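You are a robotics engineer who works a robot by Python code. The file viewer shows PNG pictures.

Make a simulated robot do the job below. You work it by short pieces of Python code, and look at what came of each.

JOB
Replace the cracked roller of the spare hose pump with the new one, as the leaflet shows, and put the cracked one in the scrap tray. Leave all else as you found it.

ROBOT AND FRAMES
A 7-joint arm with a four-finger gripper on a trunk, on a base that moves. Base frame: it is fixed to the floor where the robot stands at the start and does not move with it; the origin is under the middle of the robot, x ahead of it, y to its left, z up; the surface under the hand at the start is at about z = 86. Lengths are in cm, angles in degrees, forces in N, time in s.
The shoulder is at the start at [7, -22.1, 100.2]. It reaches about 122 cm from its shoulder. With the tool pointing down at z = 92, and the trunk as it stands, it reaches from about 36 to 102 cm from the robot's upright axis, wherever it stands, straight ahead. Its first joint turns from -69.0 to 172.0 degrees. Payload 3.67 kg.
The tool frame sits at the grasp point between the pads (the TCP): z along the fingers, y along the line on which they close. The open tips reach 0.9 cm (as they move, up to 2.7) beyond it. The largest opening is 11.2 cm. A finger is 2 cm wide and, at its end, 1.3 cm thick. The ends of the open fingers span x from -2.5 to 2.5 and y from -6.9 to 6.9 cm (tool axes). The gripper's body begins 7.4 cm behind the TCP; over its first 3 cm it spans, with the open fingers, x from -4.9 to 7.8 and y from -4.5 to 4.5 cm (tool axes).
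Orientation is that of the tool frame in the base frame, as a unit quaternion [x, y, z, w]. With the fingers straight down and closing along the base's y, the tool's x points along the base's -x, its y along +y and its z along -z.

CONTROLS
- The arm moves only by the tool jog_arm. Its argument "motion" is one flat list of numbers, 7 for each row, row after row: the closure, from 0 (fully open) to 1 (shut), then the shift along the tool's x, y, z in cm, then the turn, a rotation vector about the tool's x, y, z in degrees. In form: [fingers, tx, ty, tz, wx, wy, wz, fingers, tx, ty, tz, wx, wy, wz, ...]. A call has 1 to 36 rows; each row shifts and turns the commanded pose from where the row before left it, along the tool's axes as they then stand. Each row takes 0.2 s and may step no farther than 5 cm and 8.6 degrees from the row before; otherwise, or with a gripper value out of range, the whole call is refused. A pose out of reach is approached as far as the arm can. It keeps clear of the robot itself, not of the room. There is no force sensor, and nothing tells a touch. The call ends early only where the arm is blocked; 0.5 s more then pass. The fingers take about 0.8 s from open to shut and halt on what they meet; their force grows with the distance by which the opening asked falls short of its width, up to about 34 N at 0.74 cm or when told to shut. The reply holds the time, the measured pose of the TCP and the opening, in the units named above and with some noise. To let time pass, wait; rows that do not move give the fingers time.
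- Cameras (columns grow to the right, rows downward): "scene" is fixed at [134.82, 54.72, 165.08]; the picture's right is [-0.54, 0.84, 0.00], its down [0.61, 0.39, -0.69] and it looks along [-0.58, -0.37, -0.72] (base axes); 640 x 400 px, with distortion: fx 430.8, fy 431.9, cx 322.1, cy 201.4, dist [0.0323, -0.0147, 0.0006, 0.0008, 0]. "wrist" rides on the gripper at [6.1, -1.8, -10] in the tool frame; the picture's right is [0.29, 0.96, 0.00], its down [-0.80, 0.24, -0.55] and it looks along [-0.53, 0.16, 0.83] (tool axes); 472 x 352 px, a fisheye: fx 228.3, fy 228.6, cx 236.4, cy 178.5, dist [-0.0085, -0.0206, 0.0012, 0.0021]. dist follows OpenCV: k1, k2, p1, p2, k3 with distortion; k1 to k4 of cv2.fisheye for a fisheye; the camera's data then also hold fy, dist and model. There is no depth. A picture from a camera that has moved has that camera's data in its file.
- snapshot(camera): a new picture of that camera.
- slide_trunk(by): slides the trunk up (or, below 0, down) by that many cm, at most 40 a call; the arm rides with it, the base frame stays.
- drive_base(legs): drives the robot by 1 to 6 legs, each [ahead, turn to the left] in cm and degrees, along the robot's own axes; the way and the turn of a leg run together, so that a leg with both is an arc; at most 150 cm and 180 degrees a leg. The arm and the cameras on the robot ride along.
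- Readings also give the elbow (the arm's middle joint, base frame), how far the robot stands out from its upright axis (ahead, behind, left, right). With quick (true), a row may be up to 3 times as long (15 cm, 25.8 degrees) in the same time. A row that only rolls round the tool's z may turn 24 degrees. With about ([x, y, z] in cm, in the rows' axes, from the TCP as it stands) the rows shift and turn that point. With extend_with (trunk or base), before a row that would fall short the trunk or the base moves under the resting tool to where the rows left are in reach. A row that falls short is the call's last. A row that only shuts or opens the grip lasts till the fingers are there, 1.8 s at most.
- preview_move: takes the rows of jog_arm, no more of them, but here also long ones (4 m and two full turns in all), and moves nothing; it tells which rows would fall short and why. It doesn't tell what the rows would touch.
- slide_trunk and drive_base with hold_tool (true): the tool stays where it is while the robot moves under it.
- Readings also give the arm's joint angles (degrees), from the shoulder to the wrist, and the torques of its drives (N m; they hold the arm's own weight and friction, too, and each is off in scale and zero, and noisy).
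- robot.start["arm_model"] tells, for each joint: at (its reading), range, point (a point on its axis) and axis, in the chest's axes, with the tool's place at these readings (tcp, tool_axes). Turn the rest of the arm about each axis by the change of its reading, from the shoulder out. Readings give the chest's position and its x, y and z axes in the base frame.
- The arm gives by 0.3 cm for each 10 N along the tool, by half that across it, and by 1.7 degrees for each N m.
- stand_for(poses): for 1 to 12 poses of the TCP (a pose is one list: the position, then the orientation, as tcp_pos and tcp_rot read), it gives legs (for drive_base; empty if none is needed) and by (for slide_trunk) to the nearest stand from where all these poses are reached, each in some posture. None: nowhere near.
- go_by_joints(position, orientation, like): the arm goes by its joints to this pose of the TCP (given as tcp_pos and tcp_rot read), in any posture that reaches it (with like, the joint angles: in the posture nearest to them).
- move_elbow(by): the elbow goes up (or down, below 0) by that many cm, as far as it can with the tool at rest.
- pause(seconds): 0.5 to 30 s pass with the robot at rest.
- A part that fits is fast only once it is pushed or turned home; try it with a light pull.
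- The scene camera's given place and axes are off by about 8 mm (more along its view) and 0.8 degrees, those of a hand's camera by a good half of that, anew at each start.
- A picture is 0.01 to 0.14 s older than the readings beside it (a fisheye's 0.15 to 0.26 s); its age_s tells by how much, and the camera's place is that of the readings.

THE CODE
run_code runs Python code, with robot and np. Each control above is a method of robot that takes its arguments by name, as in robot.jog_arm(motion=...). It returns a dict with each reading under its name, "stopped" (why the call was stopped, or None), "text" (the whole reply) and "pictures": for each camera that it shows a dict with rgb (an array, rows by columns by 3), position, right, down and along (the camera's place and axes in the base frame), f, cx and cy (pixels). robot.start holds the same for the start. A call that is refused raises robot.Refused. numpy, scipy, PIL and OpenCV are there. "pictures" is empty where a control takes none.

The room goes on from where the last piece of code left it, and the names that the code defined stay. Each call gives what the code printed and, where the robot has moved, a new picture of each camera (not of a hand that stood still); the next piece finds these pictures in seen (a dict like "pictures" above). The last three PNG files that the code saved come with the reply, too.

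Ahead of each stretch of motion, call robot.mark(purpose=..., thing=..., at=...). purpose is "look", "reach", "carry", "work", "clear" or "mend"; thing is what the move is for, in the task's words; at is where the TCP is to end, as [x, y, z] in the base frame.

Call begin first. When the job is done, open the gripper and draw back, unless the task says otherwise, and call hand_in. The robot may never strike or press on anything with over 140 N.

Request:
begin()

```text
The code runs in /workdir/runs/start0.
time: 0.0
tcp_pos: [54.45, -11.12, 111.52]
tcp_rot: [0.0, 1.0, 0.001, 0.001]
finger_gap: 11.21
joint angles: [169.6, 22.8, 32.9, 116.3, -26.5, -69.3, 41.5]
joint torques: [21.8, -5.99, 8.27, -10.76, -0.12, 0.16, 0.13]
elbow: [18.89, -40.65, 147.39]
trunk travel left (down, up): [-45.0, 39.0]
robot x, y, heading: [-0.09, -0.19, 0.1]
stands out: [60.8, 28.0, 30.0, 49.5]
chest position: [-0.05, -0.04, 100.32]
chest axes: [[1.0, 0.0, -0.0001], [0.0, 1.0, 0.0003], [0.0001, -0.0003, 1.0]]
at 0 s; pictures: scene, wrist
```

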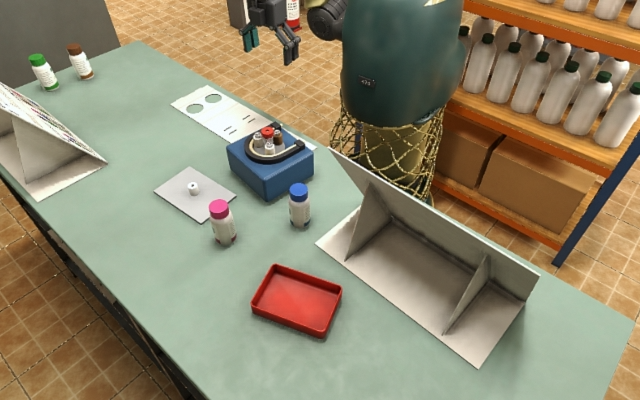

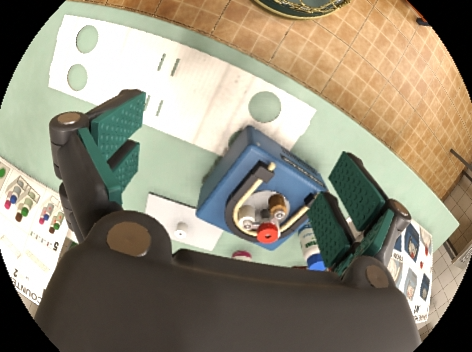

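```python
import cv2, os
from PIL import Image
print(robot.start.keys())
print(robot.start['text'])
print(robot.start['arm_model'])
P=robot.start['pictures']
for k,v in P.items():
    print(k,{a:b for a,b in v.items() if a!='rgb'})
def save(img,name,box=None,s=3):
    if box is not None:
        x0,y0,x1,y1=box; img=img[y0:y1,x0:x1]
    img=cv2.resize(img,None,fx=s,fy=s,interpolation=cv2.INTER_CUBIC)
    Image.fromarray(img).save(name)
save(P['scene']['rgb'],'a.png',(140,70,340,260),5)
save(P['wrist']['rgb'],'b.png',None,3)
save(P['scene']['rgb'],'c.png',None,2)
print(os.getcwd())
```

```text
dict_keys(['stopped', 'text', 'time', 'tcp_pos', 'tcp_rot', 'finger_gap', 'joint angles', 'joint torques', 'elbow', 'trunk travel left (down, up)', 'robot x, y, heading', 'stands out', 'chest position', 'chest axes', 'pictures', 'arm_model'])
time: 0.0
tcp_pos: [54.45, -11.12, 111.52]
tcp_rot: [0.0, 1.0, 0.001, 0.001]
finger_gap: 11.21
joint angles: [169.6, 22.8, 32.9, 116.3, -26.5, -69.3, 41.5]
joint torques: [21.8, -5.99, 8.27, -10.76, -0.12, 0.16, 0.13]
elbow: [18.89, -40.65, 147.39]
trunk travel left (down, up): [-45.0, 39.0]
robot x, y, heading: [-0.09, -0.19, 0.1]
stands out: [60.8, 28.0, 30.0, 49.5]
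chest position: [-0.05, -0.04, 100.32]
chest axes: [[1.0, 0.0, -0.0001], [0.0, 1.0, 0.0003], [0.0001, -0.0003, 1.0]]
{'at': [169.6, 22.79, 32.86, 116.35, -26.54, -69.31, 41.48], 'range': [[-66.0, 170.0], [-23.0, 147.0], [-147.0, 147.0], [2.0, 144.0], [-164.0, 164.0], [-115.0, 115.0], [-172.0, 172.0]], 'point': [[6.99, -13.58, 0.01], [6.99, -22.11, 0.02], [9.58, -28.15, 14.16], [18.8, -40.41, 47.38], [31.51, -31.35, 45.01], [54.37, -11.11, 33.48], [54.37, -11.11, 27.98]], 'axis': [[0.0, -1.0, 0.0003], [0.9836, -0.0001, -0.1805], [0.1664, -0.3871, 0.9069], [-0.4749, 0.7746, 0.4177], [0.7006, 0.62, -0.3533], [0.6628, -0.7488, 0.0003], [0.0002, -0.0002, -1.0]], 'slides': [False, False, False, False, False, False, False], 'tcp': [54.38, -11.11, 11.33], 'tool_axes': [[-1.0, -0.0006, -0.0002], [-0.0006, 1.0, -0.0002], [0.0002, -0.0002, -1.0]]}
scene {'position': array([134.82,  54.72, 165.08]), 'right': array([-0.5354,  0.8446,  0.    ]), 'down': array([ 0.6123,  0.3881, -0.6888]), 'along': array([-0.5818, -0.3688, -0.7249]), 'f': 430.8, 'cx': 322.1, 'cy': 201.4, 'fy': 431.9, 'dist': array([ 0.0323, -0.0147,  0.0006,  0.0008,  0.    ]), 'model': 'radial', 'age_s': 0.124}
wrist {'position': array([ 48.35, -13.01, 121.51]), 'right': array([-2.875e-01,  9.578e-01, -4.000e-04]), 'down': array([0.7979, 0.2397, 0.5531]), 'along': array([ 0.5299,  0.1586, -0.8331]), 'f': 228.3, 'cx': 236.4, 'cy': 178.5, 'fy': 228.6, 'dist': array([-0.0085, -0.0206,  0.0012,  0.0021]), 'model': 'fisheye', 'age_s': 0.177}
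/workdir/runs/start0
at 0 s; pictures: a.png, b.png, c.png
```

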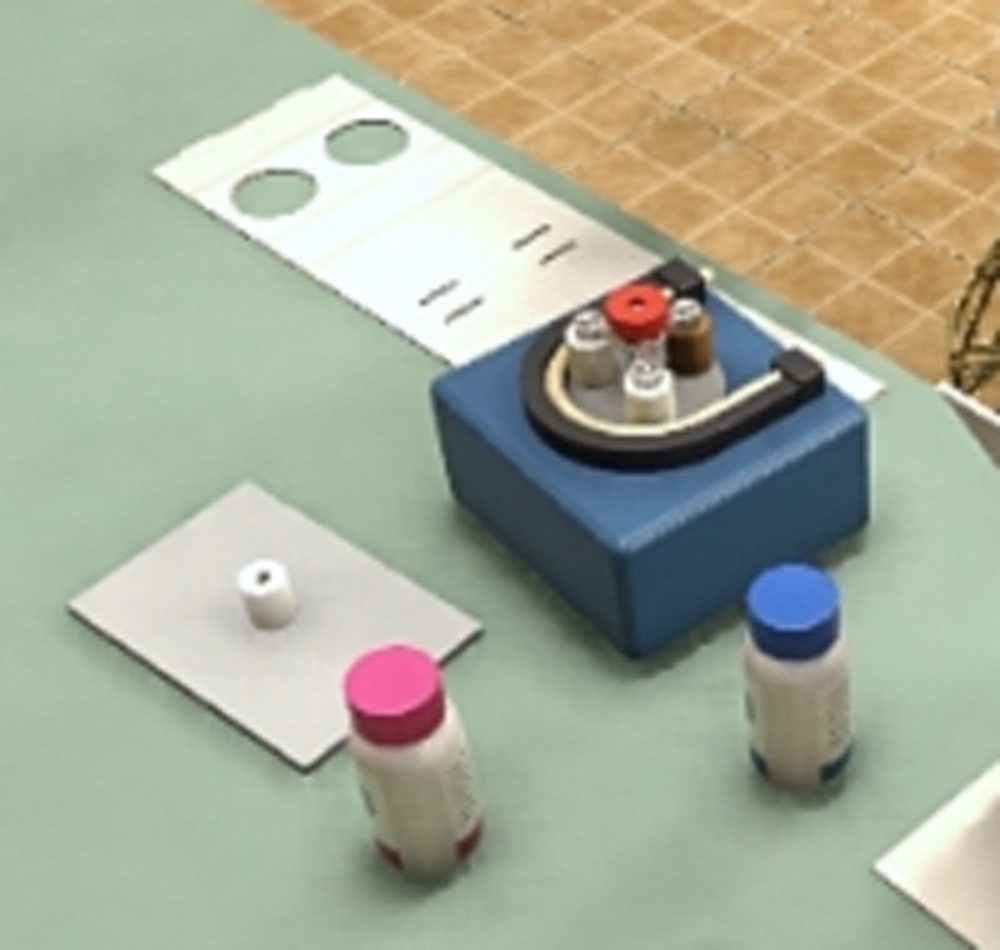

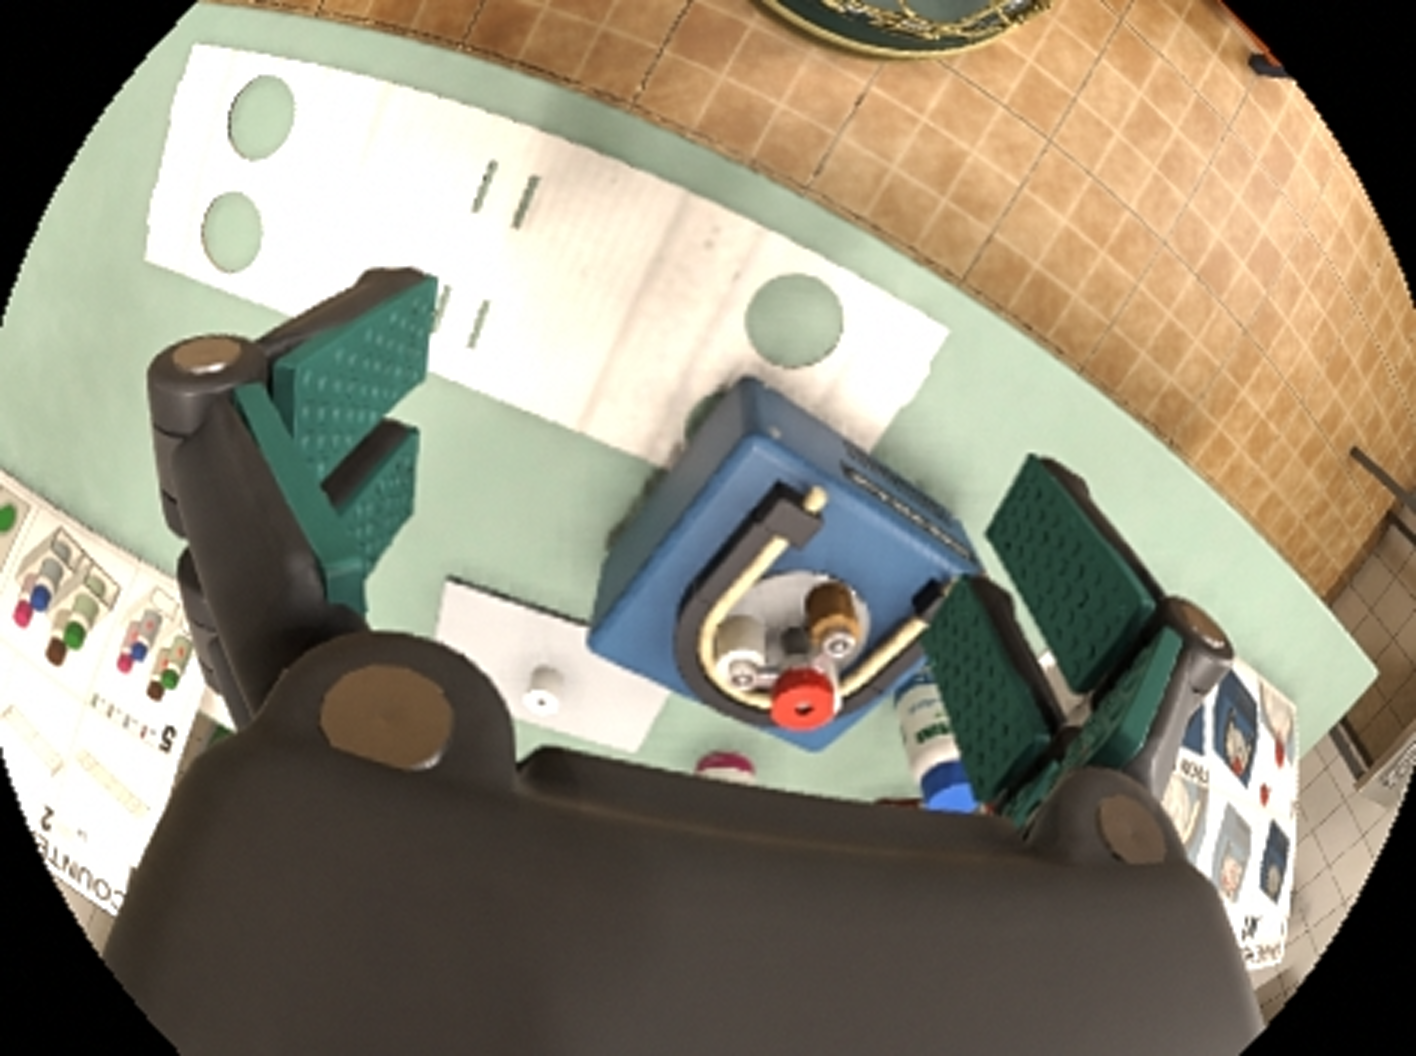

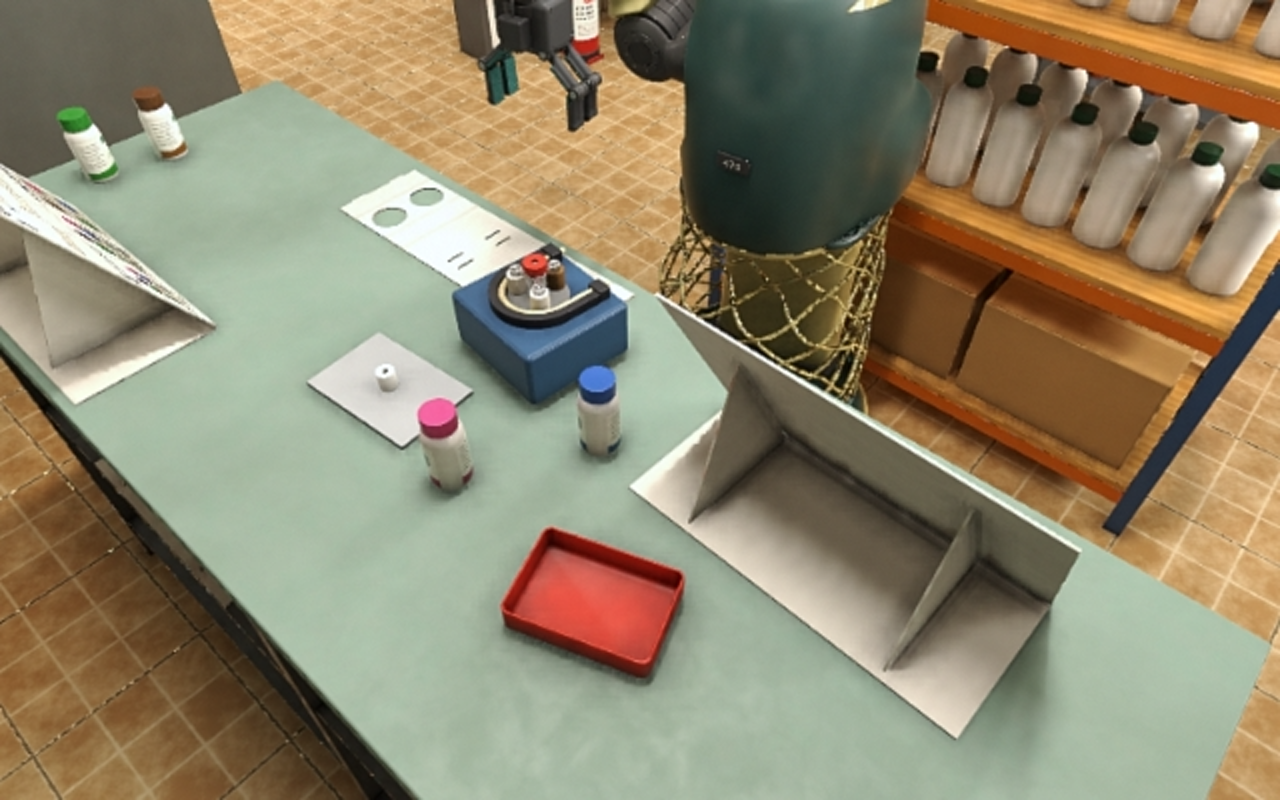

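```python
from scipy.spatial.transform import Rotation as R
def ray(c,u,v):
    K=np.array([[c['f'],0,c['cx']],[0,c['fy'],c['cy']],[0,0,1.]])
    p=np.array([[[u,v]]],float)
    if c['model']=='fisheye':
        xd=(u-c['cx'])/c['f']; yd=(v-c['cy'])/c['fy']; td=np.hypot(xd,yd); k=c['dist']; t=td
        for _ in range(30):
            f=t*(1+k[0]*t**2+k[1]*t**4+k[2]*t**6+k[3]*t**8)-td
            df=1+3*k[0]*t**2+5*k[1]*t**4+7*k[2]*t**6+9*k[3]*t**8
            t-=f/df
        s=np.sin(t)/max(td,1e-9)
        d=np.array([xd*s,yd*s,np.cos(t)])
    else:
        x,y=cv2.undistortPoints(p,K,np.array(c['dist']))[0,0]; d=np.array([x,y,1.])
    w=d[0]*np.array(c['right'])+d[1]*np.array(c['down'])+d[2]*np.array(c['along'])
    return w/np.linalg.norm(w)
def proj(c,X):
    X=np.atleast_2d(np.array(X,float))-c['position']
    x=X@np.array(c['right']); y=X@np.array(c['down']); z=X@np.array(c['along']); k=c['dist']
    if c['model']=='fisheye':
        r=np.hypot(x,y); t=np.arctan2(r,z); td=t*(1+k[0]*t**2+k[1]*t**4+k[2]*t**6+k[3]*t**8)
        s=td/np.maximum(r,1e-9); return np.stack([c['cx']+c['f']*x*s,c['cy']+c['fy']*y*s],-1)
    a=x/z;b=y/z;r2=a*a+b*b;g=1+k[0]*r2+k[1]*r2**2+k[4]*r2**3
    return np.stack([c['cx']+c['f']*(a*g+2*k[2]*a*b+k[3]*(r2+2*a*a)),c['cy']+c['fy']*(b*g+k[2]*(r2+2*b*b)+2*k[3]*a*b)],-1)
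def onz(c,u,v,z):
    d=ray(c,u,v); return c['position']+d*(z-c['position'][2])/d[2]
def tri(obs):
    A=np.zeros((3,3));b=np.zeros(3)
    for c,u,v in obs:
        d=ray(c,u,v);M=np.eye(3)-np.outer(d,d);A+=M;b+=M@c['position']
    X=np.linalg.solve(A,b)
    return X.round(2),[np.round(proj(c,X)[0]-[u,v],1) for c,u,v in obs]
S0=P['scene'];W0=P['wrist']
def up(x,y,box=(0,0),s=3): return (box[0]+(x+.5)/s-.5, box[1]+(y+.5)/s-.5)
sa=lambda x,y:(S0,)+up(x,y,(140,70),5)
wb=lambda x,y:(W0,)+up(x,y,(0,0),3)
print('knob',tri([sa(637,302),wb(803,708)]))
print('new',tri([sa(264,577),wb(541,702)]))
print('brown pin',tri([sa(685,310),wb(841,642)]))
print('w1 pin',tri([sa(589,325),wb(742,676)]))
print('mat corner',tri([sa(247,482),wb(447,580)]))
print('paper corner',tri([sa(152,175),wb(147,260)]))
print('paper corner',tri([sa(337,76),wb(193,44)]))
print('paper corner',tri([sa(885,388),wb(949,330)]))
print('box corner',tri([sa(433,382),wb(592,642)]))
for n,(u,v) in dict(tray1=(551,531),tray2=(684,574),tray3=(647,668),tray4=(503,605)).items(): print(n,onz(S0,*up(u,v,s=2),88.5).round(1))
for n,(u,v) in dict(l1=(631,487),l2=(957,737),l3=(1050,603),pink=(452,478),blue=(600,445),o1=(213,327),o2=(76,402),mat1=(381,333),mat2=(472,393),mat3=(402,447),mat4=(308,383)).items(): print(n,onz(S0,*up(u,v,s=2),86).round(1))
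for z in (100,105,110):
  print(z,onz(S0,*up(656,295,s=2),z).round(1),onz(S0,*up(1080,550,s=2),z).round(1))
def rect(c,look,upv,fov=60,n=900,m=None):
    m=m or n
    a=np.array(look,float)-c['position'];a/=np.linalg.norm(a)
    r=np.cross(a,upv);r/=np.linalg.norm(r);d=np.cross(a,r)
    f=n/2/np.tan(np.radians(fov/2))
    U,V=np.meshgrid(np.arange(n)-n/2+.5,np.arange(m)-m/2+.5)
    X=c['position']+(a*f+U[...,None]*r+V[...,None]*d).reshape(-1,3)
    uv=proj(c,X).reshape(m,n,2).astype(np.float32)
    return cv2.remap(c['rgb'],uv[...,0],uv[...,1],cv2.INTER_CUBIC)
Image.fromarray(rect(W0,[60,30,95],[0,0,1],50)).save('a.png')
Image.fromarray(rect(W0,[85,-60,95],[0,0,1],50)).save('b.png')
Image.fromarray(rect(W0,[63,-1,95],[1,0,0],35)).save('c.png')
```

```text
knob (array([ 69.71,  -2.34, 100.41]), [array([0.8, 0.1]), array([-1.3,  0.5])])
new (array([ 86.38, -14.49,  88.9 ]), [array([0.8, 0.3]), array([-0.9,  0.4])])
brown pin (array([66.99, -1.46, 98.55]), [array([ 1.2, -0. ]), array([-2.1,  0.7])])
w1 pin (array([70.44, -5.01, 98.35]), [array([0.8, 0.1]), array([-1.4,  0.5])])
mat corner (array([ 79.72, -22.83,  86.17]), [array([1.2, 0.6]), array([-1.5,  0.7])])
paper corner (array([ 61.09, -49.46,  85.4 ]), [array([1.2, 1.1]), array([-2.1,  0.8])])
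paper corner (array([ 46.04, -47.32,  85.52]), [array([1.4, 1.1]), array([-2.7,  0.9])])
paper corner (array([54.17,  2.07, 86.33]), [array([ 1. , -0.3]), array([-1.7,  0.5])])
box corner (array([ 74.51, -12.31,  94.19]), [array([1.5, 0.5]), array([-2.3,  1. ])])
tray1 [94.7 17.4 88.5]
tray2 [91.6 32.1 88.5]
tray3 [102.4  34.4  88.5]
tray4 [104.4  18.6  88.5]
l1 [83.5 20.3 86. ]
l2 [91.6 61.4 86. ]
l3 [72.9 64.9 86. ]
pink [93.5  1.9 86. ]
blue [80.1 13.6 86. ]
o1 [ 90.9 -43.3  86. ]
o2 [109.4 -46.   86. ]
mat1 [ 79.5 -23.1  86. ]
mat2 [81.6 -5.2 86. ]
mat3 [93.1 -6.4 86. ]
mat4 [ 91.6 -24.1  86. ]
100 [ 67.   13.3 100. ] [ 77.  64. 100.]
105 [ 72.2  16.5 105. ] [ 81.5  63.2 105. ]
110 [ 77.4  19.7 110. ] [ 85.9  62.5 110. ]
at 0 s; pictures: a.png, b.png, c.png
```

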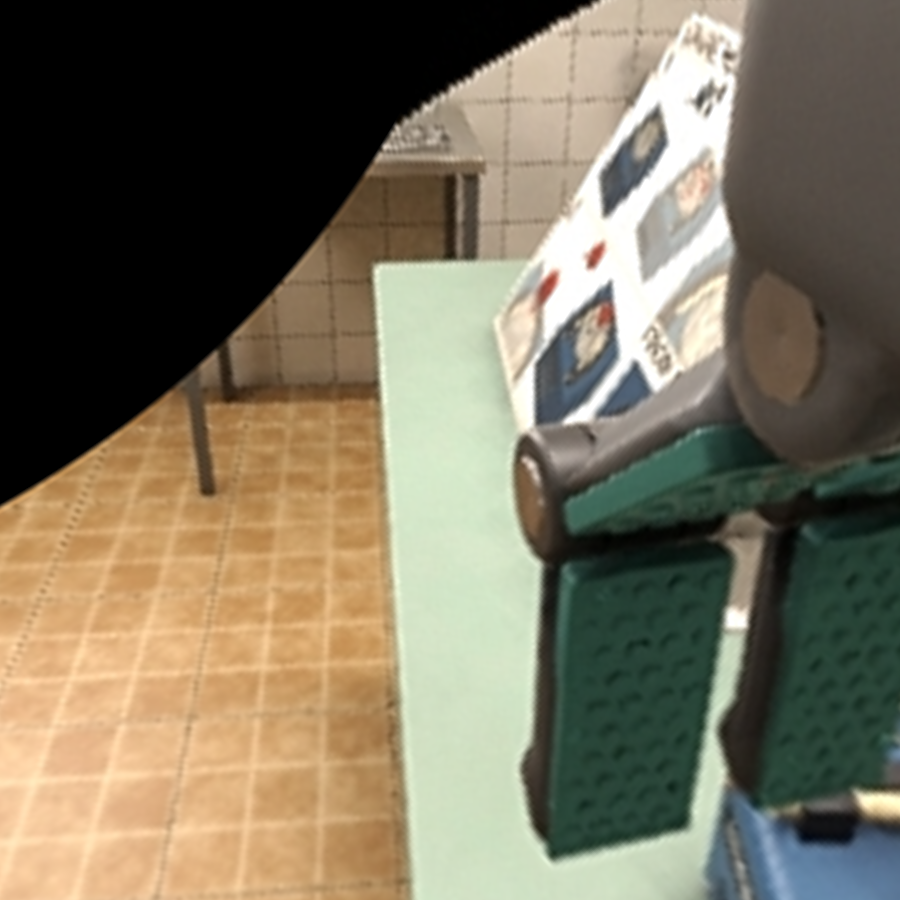

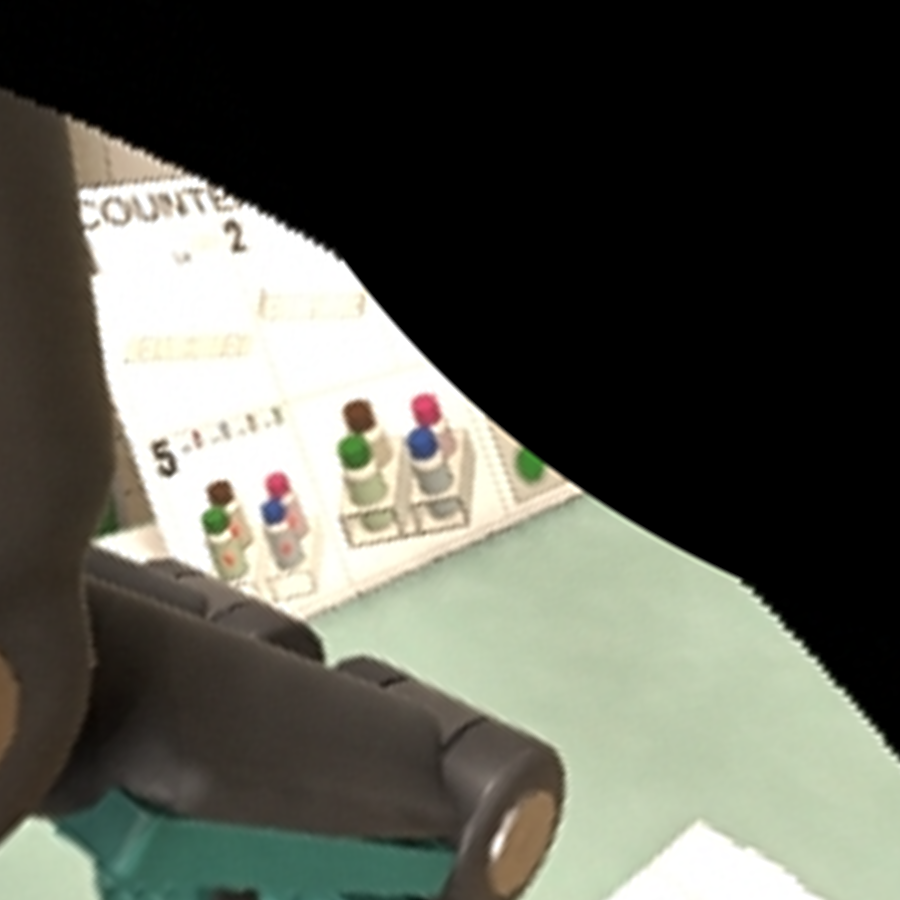

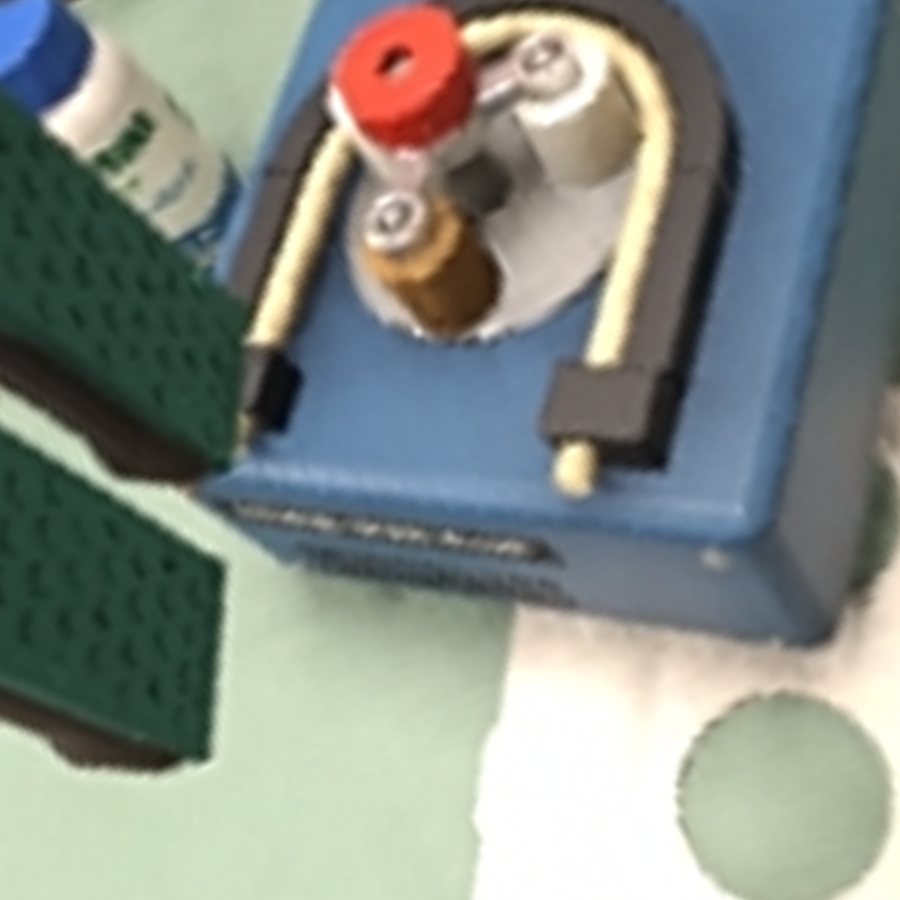

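```python
from scipy.spatial.transform import Slerp
CAMP=np.array([6.1,-1.8,-10.])
R0=R.from_quat(robot.start['tcp_rot'])
CR=R0.inv().as_matrix()@np.stack([W0['right'],W0['down'],W0['along']],1)  # camera axes in tool
print(CR, R0.inv().apply(W0['position']-np.array(robot.start['tcp_pos'])))
cmd={'p':np.array(robot.start['tcp_pos'],float),'R':R.from_quat([0,1,0,0]),'g':0.0}
def rows_for(way,step=4.0,ang=7.5,start=None):
    # way: list of (pos,Rot,grip[,step]); straight pieces
    p=(start or cmd)['p'].copy();Rc=(start or cmd)['R'];g=(start or cmd)['g'];rows=[]
    for w in way:
        p1=np.array(w[0],float);R1=w[1] if w[1] is not None else Rc;g1=w[2] if w[2] is not None else g
        st=w[3] if len(w)>3 else step
        rv=(Rc.inv()*R1).as_rotvec()
        n=int(max(1,np.ceil(np.linalg.norm(p1-p)/st-1e-6),np.ceil(np.degrees(np.linalg.norm(rv))/ang-1e-6)))
        dp=(p1-p)/n;dR=R.from_rotvec(rv/n)
        for i in range(n):
            rows.append([g1,*Rc.inv().apply(dp),*np.degrees(rv/n)]);Rc=Rc*dR
        p=p1;g=g1
    return rows,{'p':p,'R':Rc,'g':g}
def flat(rows): return [float(x) for r in rows for x in r]
last=robot.start
def show(r):
    print('t',r['time'],'stop',r['stopped'],'tcp',r['tcp_pos'],'rot',r['tcp_rot'],'gap',r['finger_gap'])
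    print(' err',np.round(np.array(r['tcp_pos'])-cmd['p'],2),np.degrees((R.from_quat(r['tcp_rot'])*cmd['R'].inv()).as_rotvec()).round(2),'q',r['joint angles'],'tq',r['joint torques'],'elb',r['elbow'])
def go(way,**k):
    global last
    rows,end=rows_for(way,**k)
    assert len(rows)<=36,len(rows)
    r=robot.jog_arm(motion=flat(rows));cmd.update(end);last=r;show(r)
    if r['stopped']: print(r['text'])
    return r
def pre(way,**k):
    rows,end=rows_for(way,**k);print(len(rows),robot.preview_move(motion=flat(rows))['text'])
def down(yaw=0): return R.from_euler('z',yaw,degrees=True)*R.from_quat([0,1,0,0])
def lookpose(C,T,pix,downdir):
    # tool pose with camera at C, T at pixel pix, picture's down near downdir
    C=np.array(C,float);a=np.array(T,float)-C;a/=np.linalg.norm(a)
    c=dict(W0);c.update(right=CR[:,0],down=CR[:,1],along=CR[:,2])
    b=ray(c,*pix)
    Rr,_=R.align_vectors([a,downdir],[b,CR[:,1]],weights=[1000,1])
    return C-Rr.apply(CAMP),Rr
pL,RL=lookpose([49.5,43,115],[76,43,99],(238,112),[0.5,0,0.87])
print(pL,RL.as_matrix().round(2))
pre([(pL,RL,0)])
```

```text
[[ 0.28750214 -0.79900412 -0.52823243]
 [ 0.95779786  0.24080412  0.15693243]
 [ 0.0017406  -0.55102259  0.83447366]] [  6.08000406  -1.87000406 -10.00594001]
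[ 60.92314989  42.90337953 111.84527165] [[-0.71  0.22  0.67]
 [ 0.29  0.96 -0.  ]
 [-0.64  0.19 -0.74]]
14 every row is in reach
at 0 s; pictures: scene, wrist
```

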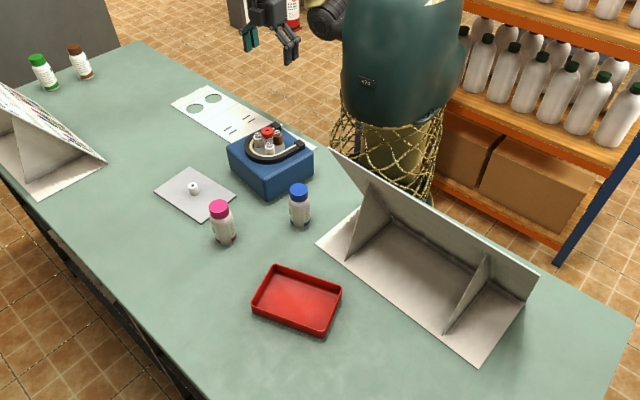

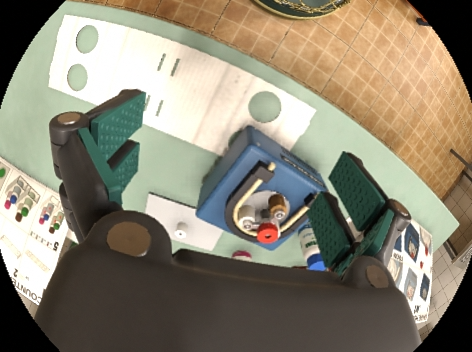

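```python
pL,RL=lookpose([49.5,41,114],[76,43,99],(238,112),[0.5,0,0.87])
robot.mark(purpose='look',thing='leaflet',at=pL.round(1).tolist())
r=go([(pL,RL,0)])
WL=robot.snapshot(camera='wrist')['pictures']['wrist']
Image.fromarray(rect(WL,[76,43,99],[0,0,1],85,1400,1100)).save('a.png')
```

```text
t 5.7 stop None tcp [60.81, 41.69, 111.08] rot [0.117, 0.921, 0.077, 0.365] gap 11.21
 err [-0.18  0.04 -0.1 ] [-0.16 -0.01 -0.02] q [137.6, -13.4, 78.3, 85.9, -85.6, -74.4, 114.2] tq [30.27, 26.02, 12.23, -9.82, -1.61, 0.05, 0.11] elb [41.1, -6.43, 136.1]
at 6 s; pictures: scene, wrist, a.png
```

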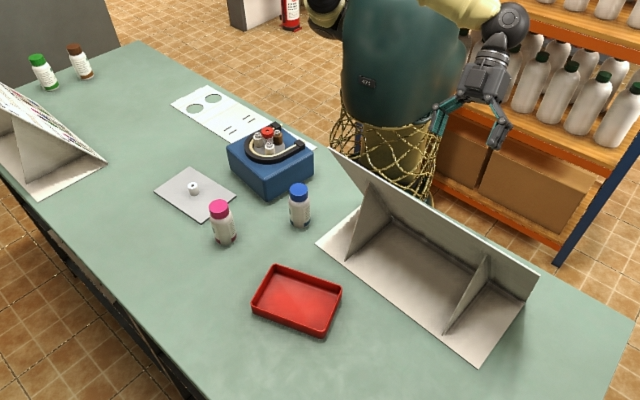

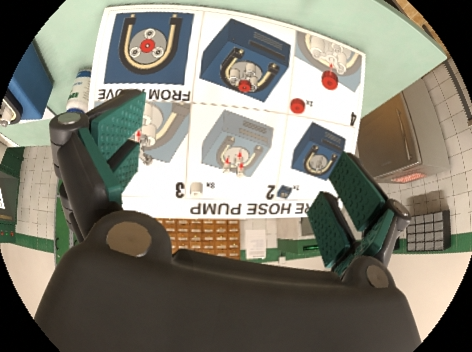

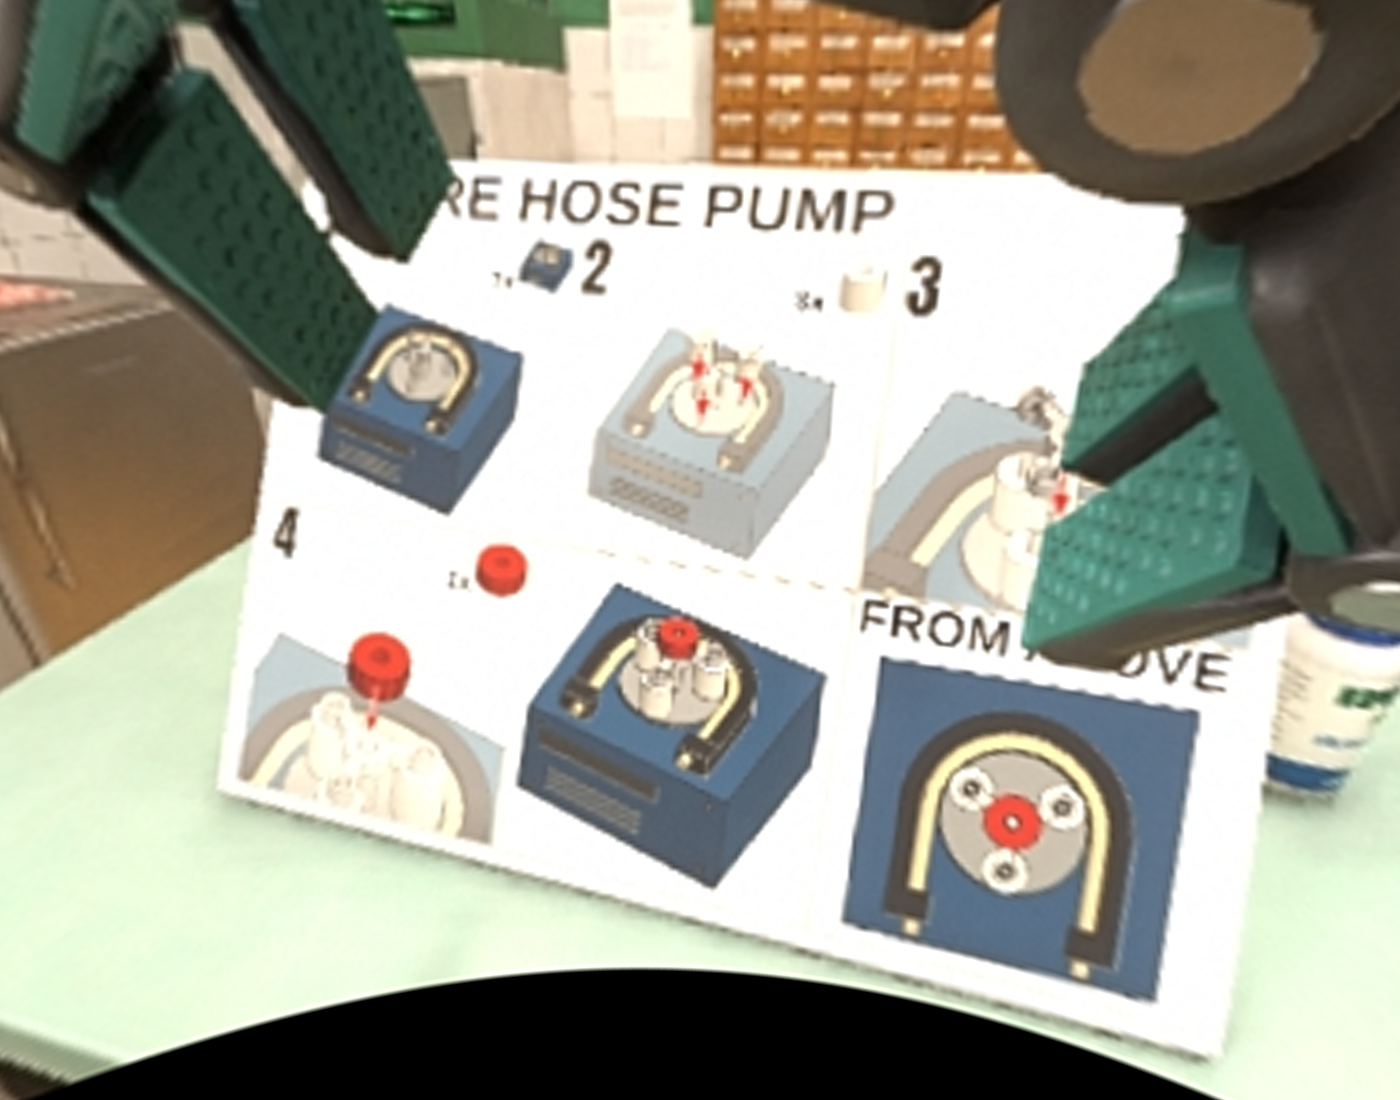

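```python
def snap(cam='wrist',n=6):
    ps=[robot.snapshot(camera=cam)['pictures'][cam] for _ in range(n)]
    c=dict(ps[-1]);c['rgb']=np.mean([p['rgb'].astype(np.float32) for p in ps],0).round().astype(np.uint8)
    for k in ('position','right','down','along'): c[k]=np.mean([p[k] for p in ps],0)
    return c
WL=snap()
def lookat(c,u,v,fov,name,upv=(0,0,1),n=1000,gam=1):
    im=rect(c,c['position']+ray(c,u,v),upv,fov,n)
    im=(255*(im/255.)**gam).astype(np.uint8)
    Image.fromarray(im).save(name)
lookat(WL,325,70,28,'a.png',gam=2.5)
lookat(WL,230,160,28,'b.png',gam=2.5)
lookat(WL,195,55,48,'c.png',gam=1.3)
```

```text
at 6 s; pictures: a.png, b.png, c.png
```

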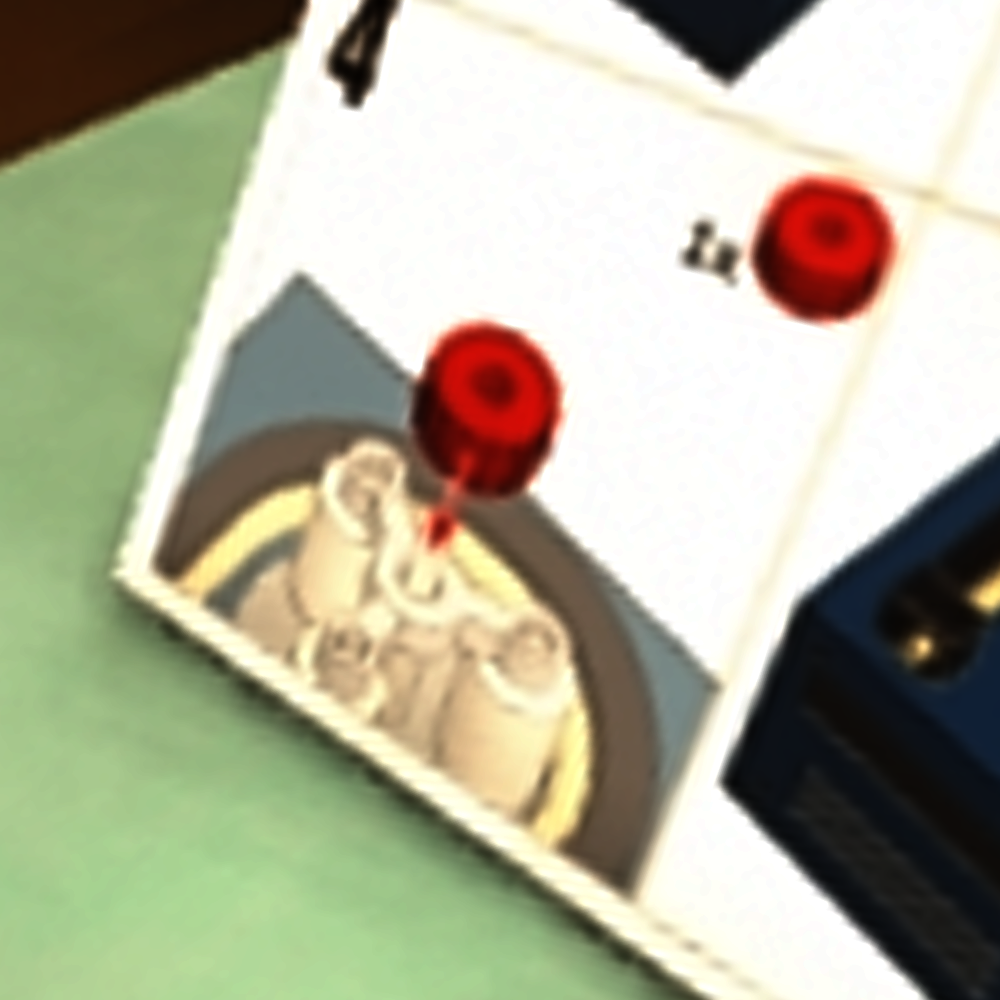

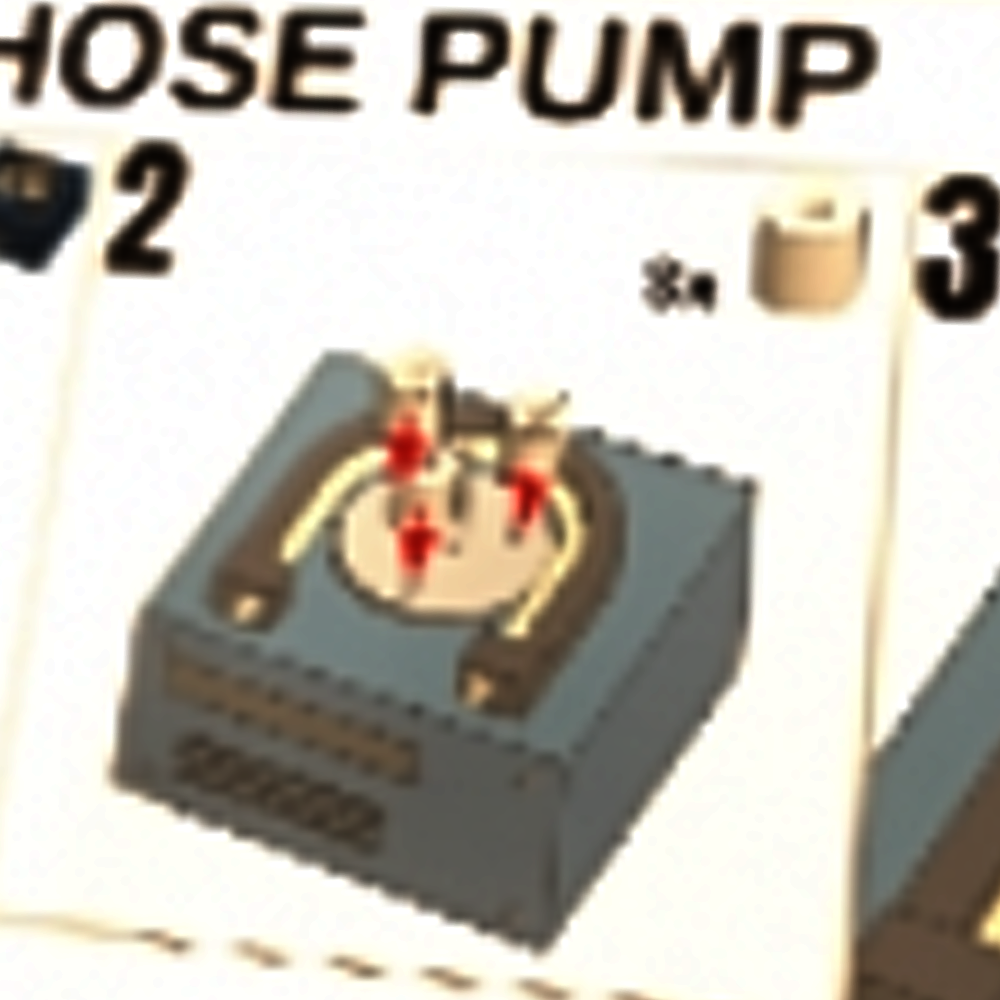

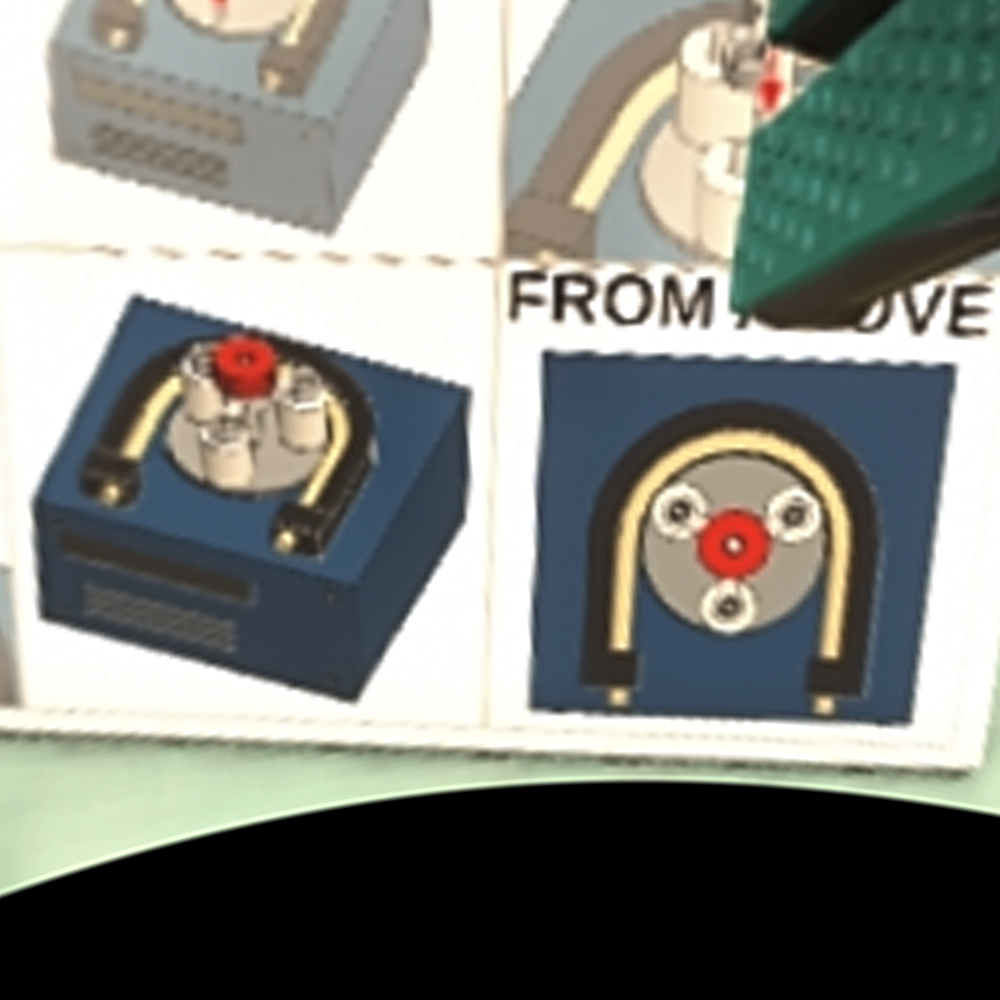

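```python
pL2,RL2=lookpose([54,28,114],[74.5,28.5,103],(238,135),[0.5,0,0.87])
print(pL2)
robot.mark(purpose='look',thing='leaflet',at=pL2.round(1).tolist())
r=go([(pL2,RL2,0)])
WL2=snap()
lookat(WL2,238,135,50,'a.png',gam=1.8)
```

```text
[ 65.25044952  28.15441642 110.27796546]
t 7.1 stop None tcp [65.33, 28.13, 110.18] rot [0.131, 0.933, 0.058, 0.331] gap 11.21
 err [ 0.08 -0.02 -0.1 ] [ 0.2  -0.01  0.25] q [136.0, 0.4, 75.5, 96.8, -84.9, -73.7, 111.3] tq [34.61, 15.7, 13.71, -9.43, -1.37, 0.03, 0.02] elb [43.71, -18.89, 136.89]
at 7 s; pictures: scene, wrist, a.png
```

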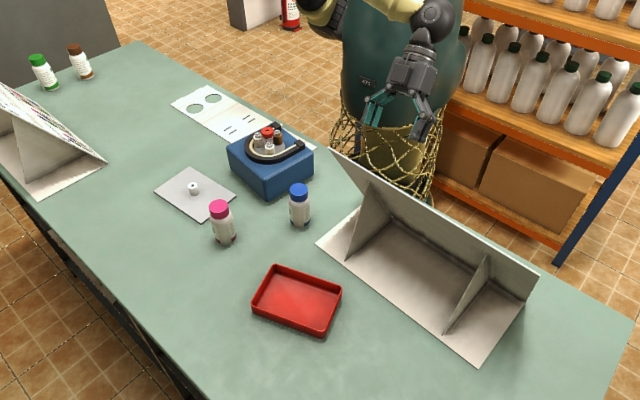

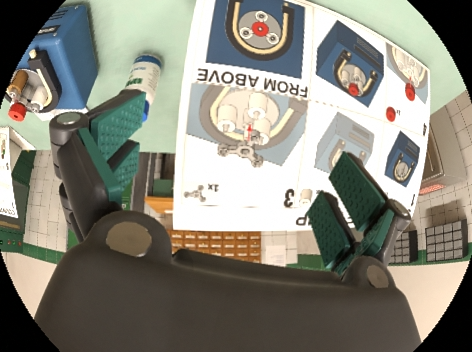

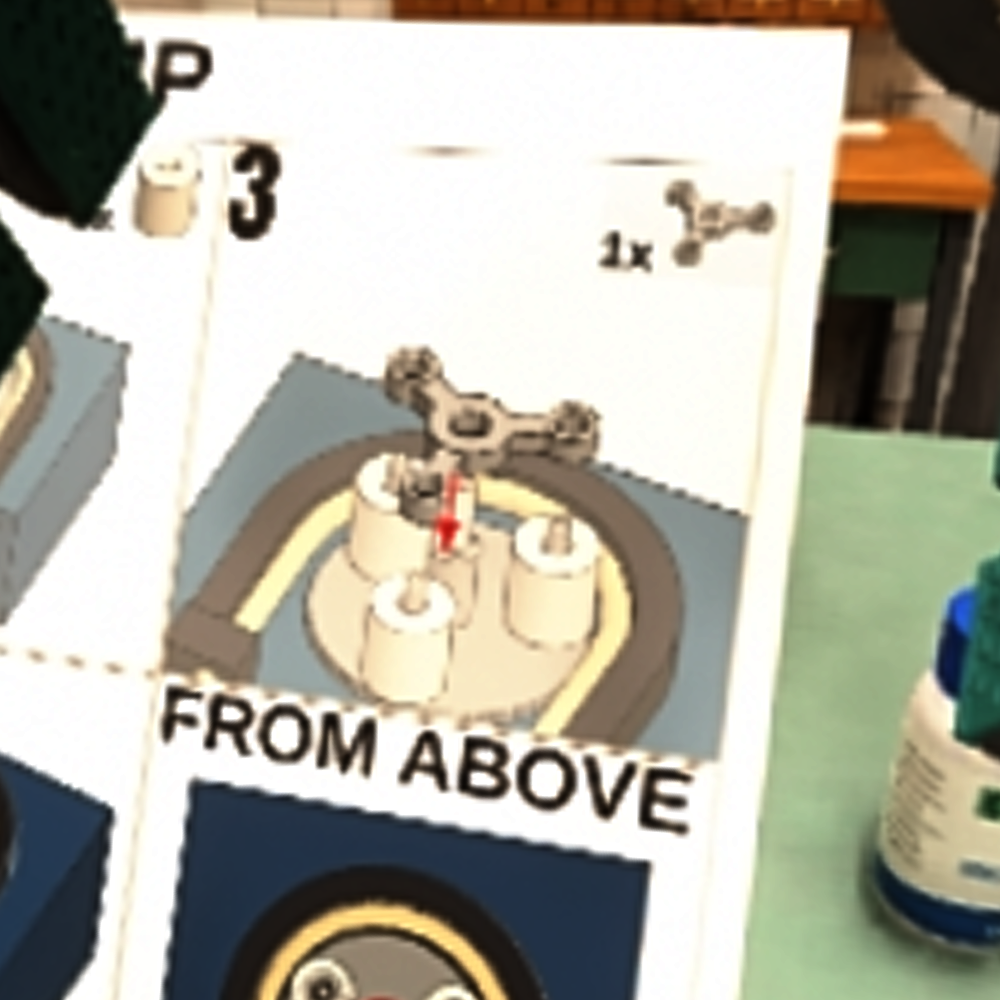

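```python
a=onz(S0,*up(433,382,(140,70),5),94.2);b=onz(S0,*up(625,548,(140,70),5),94.2);c_=onz(S0,*up(866,408,(140,70),5),94.2)
print(a,b,c_,np.degrees(np.arctan2(*(b-c_)[[1,0]])),np.degrees(np.arctan2(*(b-a)[[1,0]]))-90)
YAW=-18
robot.mark(purpose='reach',thing='red cap',at=[69.7,-2.3,102])
r=go([([67,8,110],down(-18)*R.from_euler('y',-10,degrees=True),0.2),([69.0,-2.1,108.5],down(YAW),0.45)])
W1=snap()
save(W1['rgb'],'a.png',(130,70,350,270),5)
```

```text
[ 74.56582166 -12.77898654  94.2       ] [79.12083155  3.17160049 94.2       ] [64.32072931  7.22121796 94.2       ] -15.302764888922866 -15.937755085194027
t 9.4 stop None tcp [68.84, -2.17, 108.43] rot [0.157, 0.988, 0.004, 0.001] gap 6.19
 err [-0.16 -0.07 -0.07] [ 0.43 -0.18 -0.06] q [126.5, 29.1, 76.1, 97.2, -58.1, -90.8, 82.6] tq [39.33, -3.2, 17.87, -6.38, -0.15, 0.06, 0.08] elb [45.39, -44.1, 127.48]
at 9 s; pictures: scene, wrist, a.png
```

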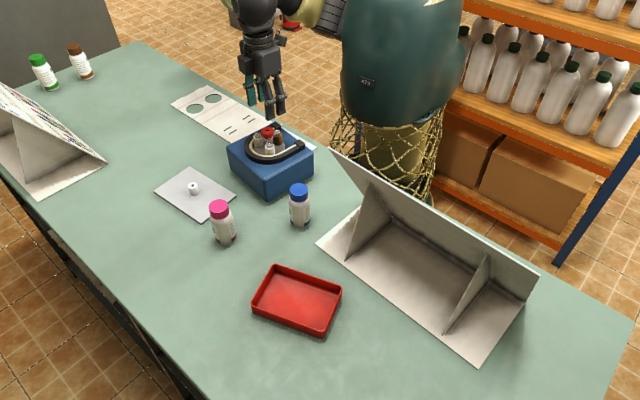

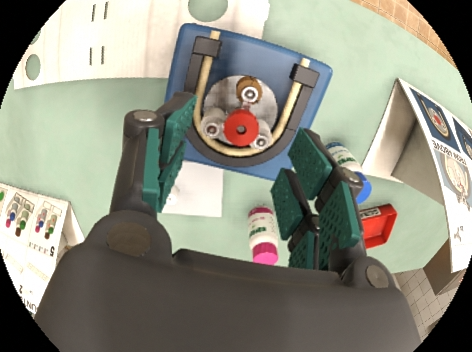

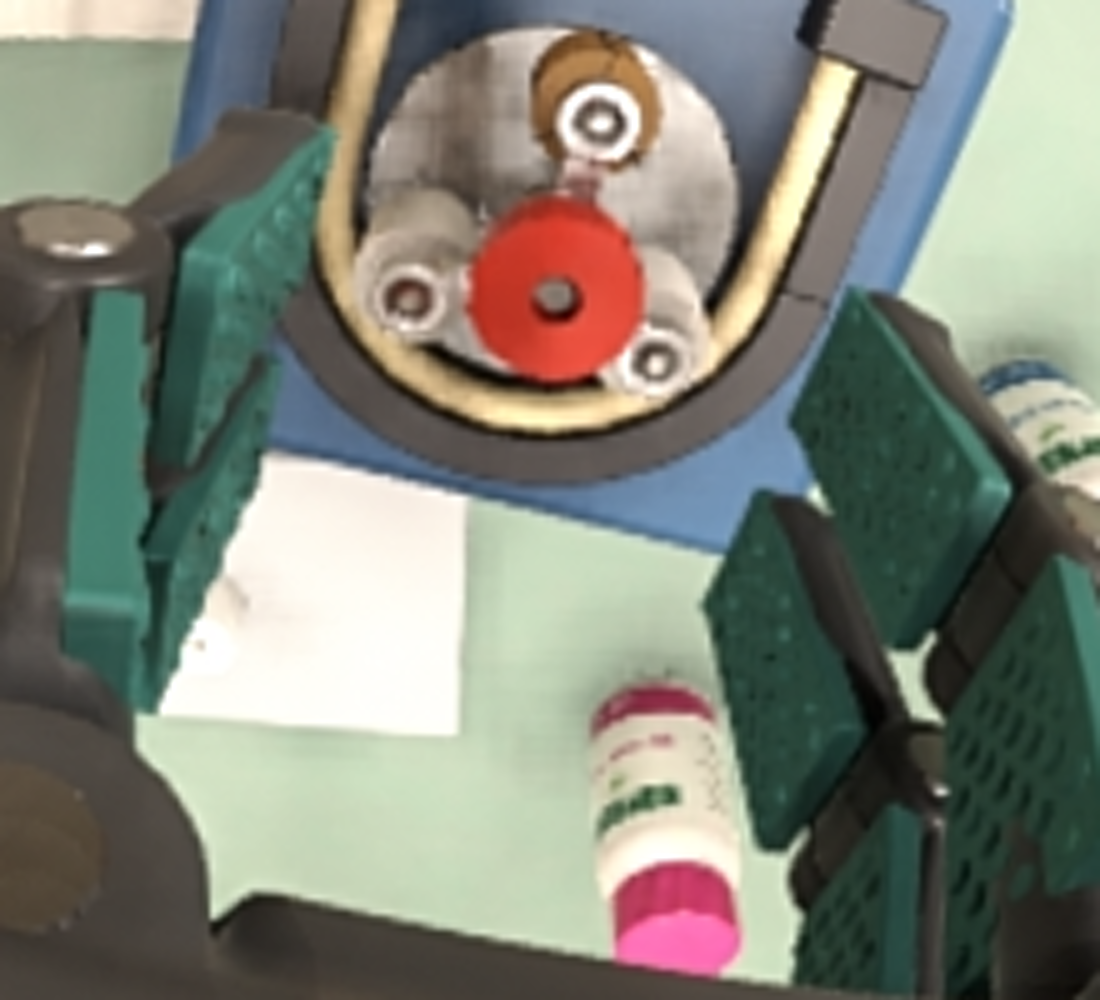

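```python
def crop(c,box,s,name=None,pts=None,grid=10,gam=1,lines=None):
    x0,y0,x1,y1=box
    im=cv2.resize(c['rgb'][y0:y1,x0:x1],None,fx=s,fy=s,interpolation=cv2.INTER_CUBIC)
    im=np.ascontiguousarray((255*(im/255.)**gam).astype(np.uint8))
    T=lambda u,v:(int(round(((u-x0+.5)*s-.5)*16)),int(round(((v-y0+.5)*s-.5)*16)))
    if grid:
        for u in range(-(-x0//grid)*grid,x1,grid):
            X=T(u,0)[0]//16;cv2.line(im,(X,0),(X,8),(255,255,0),1);cv2.putText(im,str(u),(X-12,20),0,.4,(255,0,255),1)
        for v in range(-(-y0//grid)*grid,y1,grid):
            Y=T(0,v)[1]//16;cv2.line(im,(0,Y),(8,Y),(255,255,0),1);cv2.putText(im,str(v),(10,Y+4),0,.4,(255,0,255),1)
    if pts is not None:
        for u,v in pts: cv2.circle(im,T(u,v),2*16,(0,255,255),-1,cv2.LINE_AA,4)
    for L in (lines or []):
        cv2.polylines(im,[np.array([T(u,v) for u,v in L],np.int32)],False,(0,255,255),1,cv2.LINE_AA,4)
    if name: Image.fromarray(im).save(name)
    return im
def toolcam(c,pos=CAMP,M=CR):
    d=dict(c);d.update(position=np.array(pos),right=M[:,0],down=M[:,1],along=M[:,2]);return d
def tips(gap,z): return np.array([[x,s*gap/2,z] for s in (-1,1) for x in (2.5,.5,-.5,-2.5)])
print(proj(toolcam(WL),tips(11.21,.9)).round(1))
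print(proj(toolcam(WL),tips(6.19,2.3)).round(1))
a=crop(WL,(80,80,160,200),8,gam=.7);b=crop(WL,(295,140,375,260),8,gam=.7)
Image.fromarray(np.hstack([a,b])).save('a.png')
a=crop(W1,(140,85,220,205),8,gam=.7);b=crop(W1,(260,115,340,235),8,gam=.7)
Image.fromarray(np.hstack([a,b])).save('b.png')
crop(W1,(195,65,290,165),11,'c.png');
```

```text
[[144.4  98.6]
 [140.  133.4]
 [138.6 149.3]
 [136.8 177.7]
 [341.5 155.2]
 [326.3 182.6]
 [318.9 195.1]
 [305.  217.7]]
[[195.5 102. ]
 [188.2 133.9]
 [185.1 148.6]
 [179.9 175.2]
 [298.7 132.3]
 [286.1 160.5]
 [280.1 173.4]
 [268.9 197. ]]
at 9 s; pictures: a.png, b.png, c.png
```

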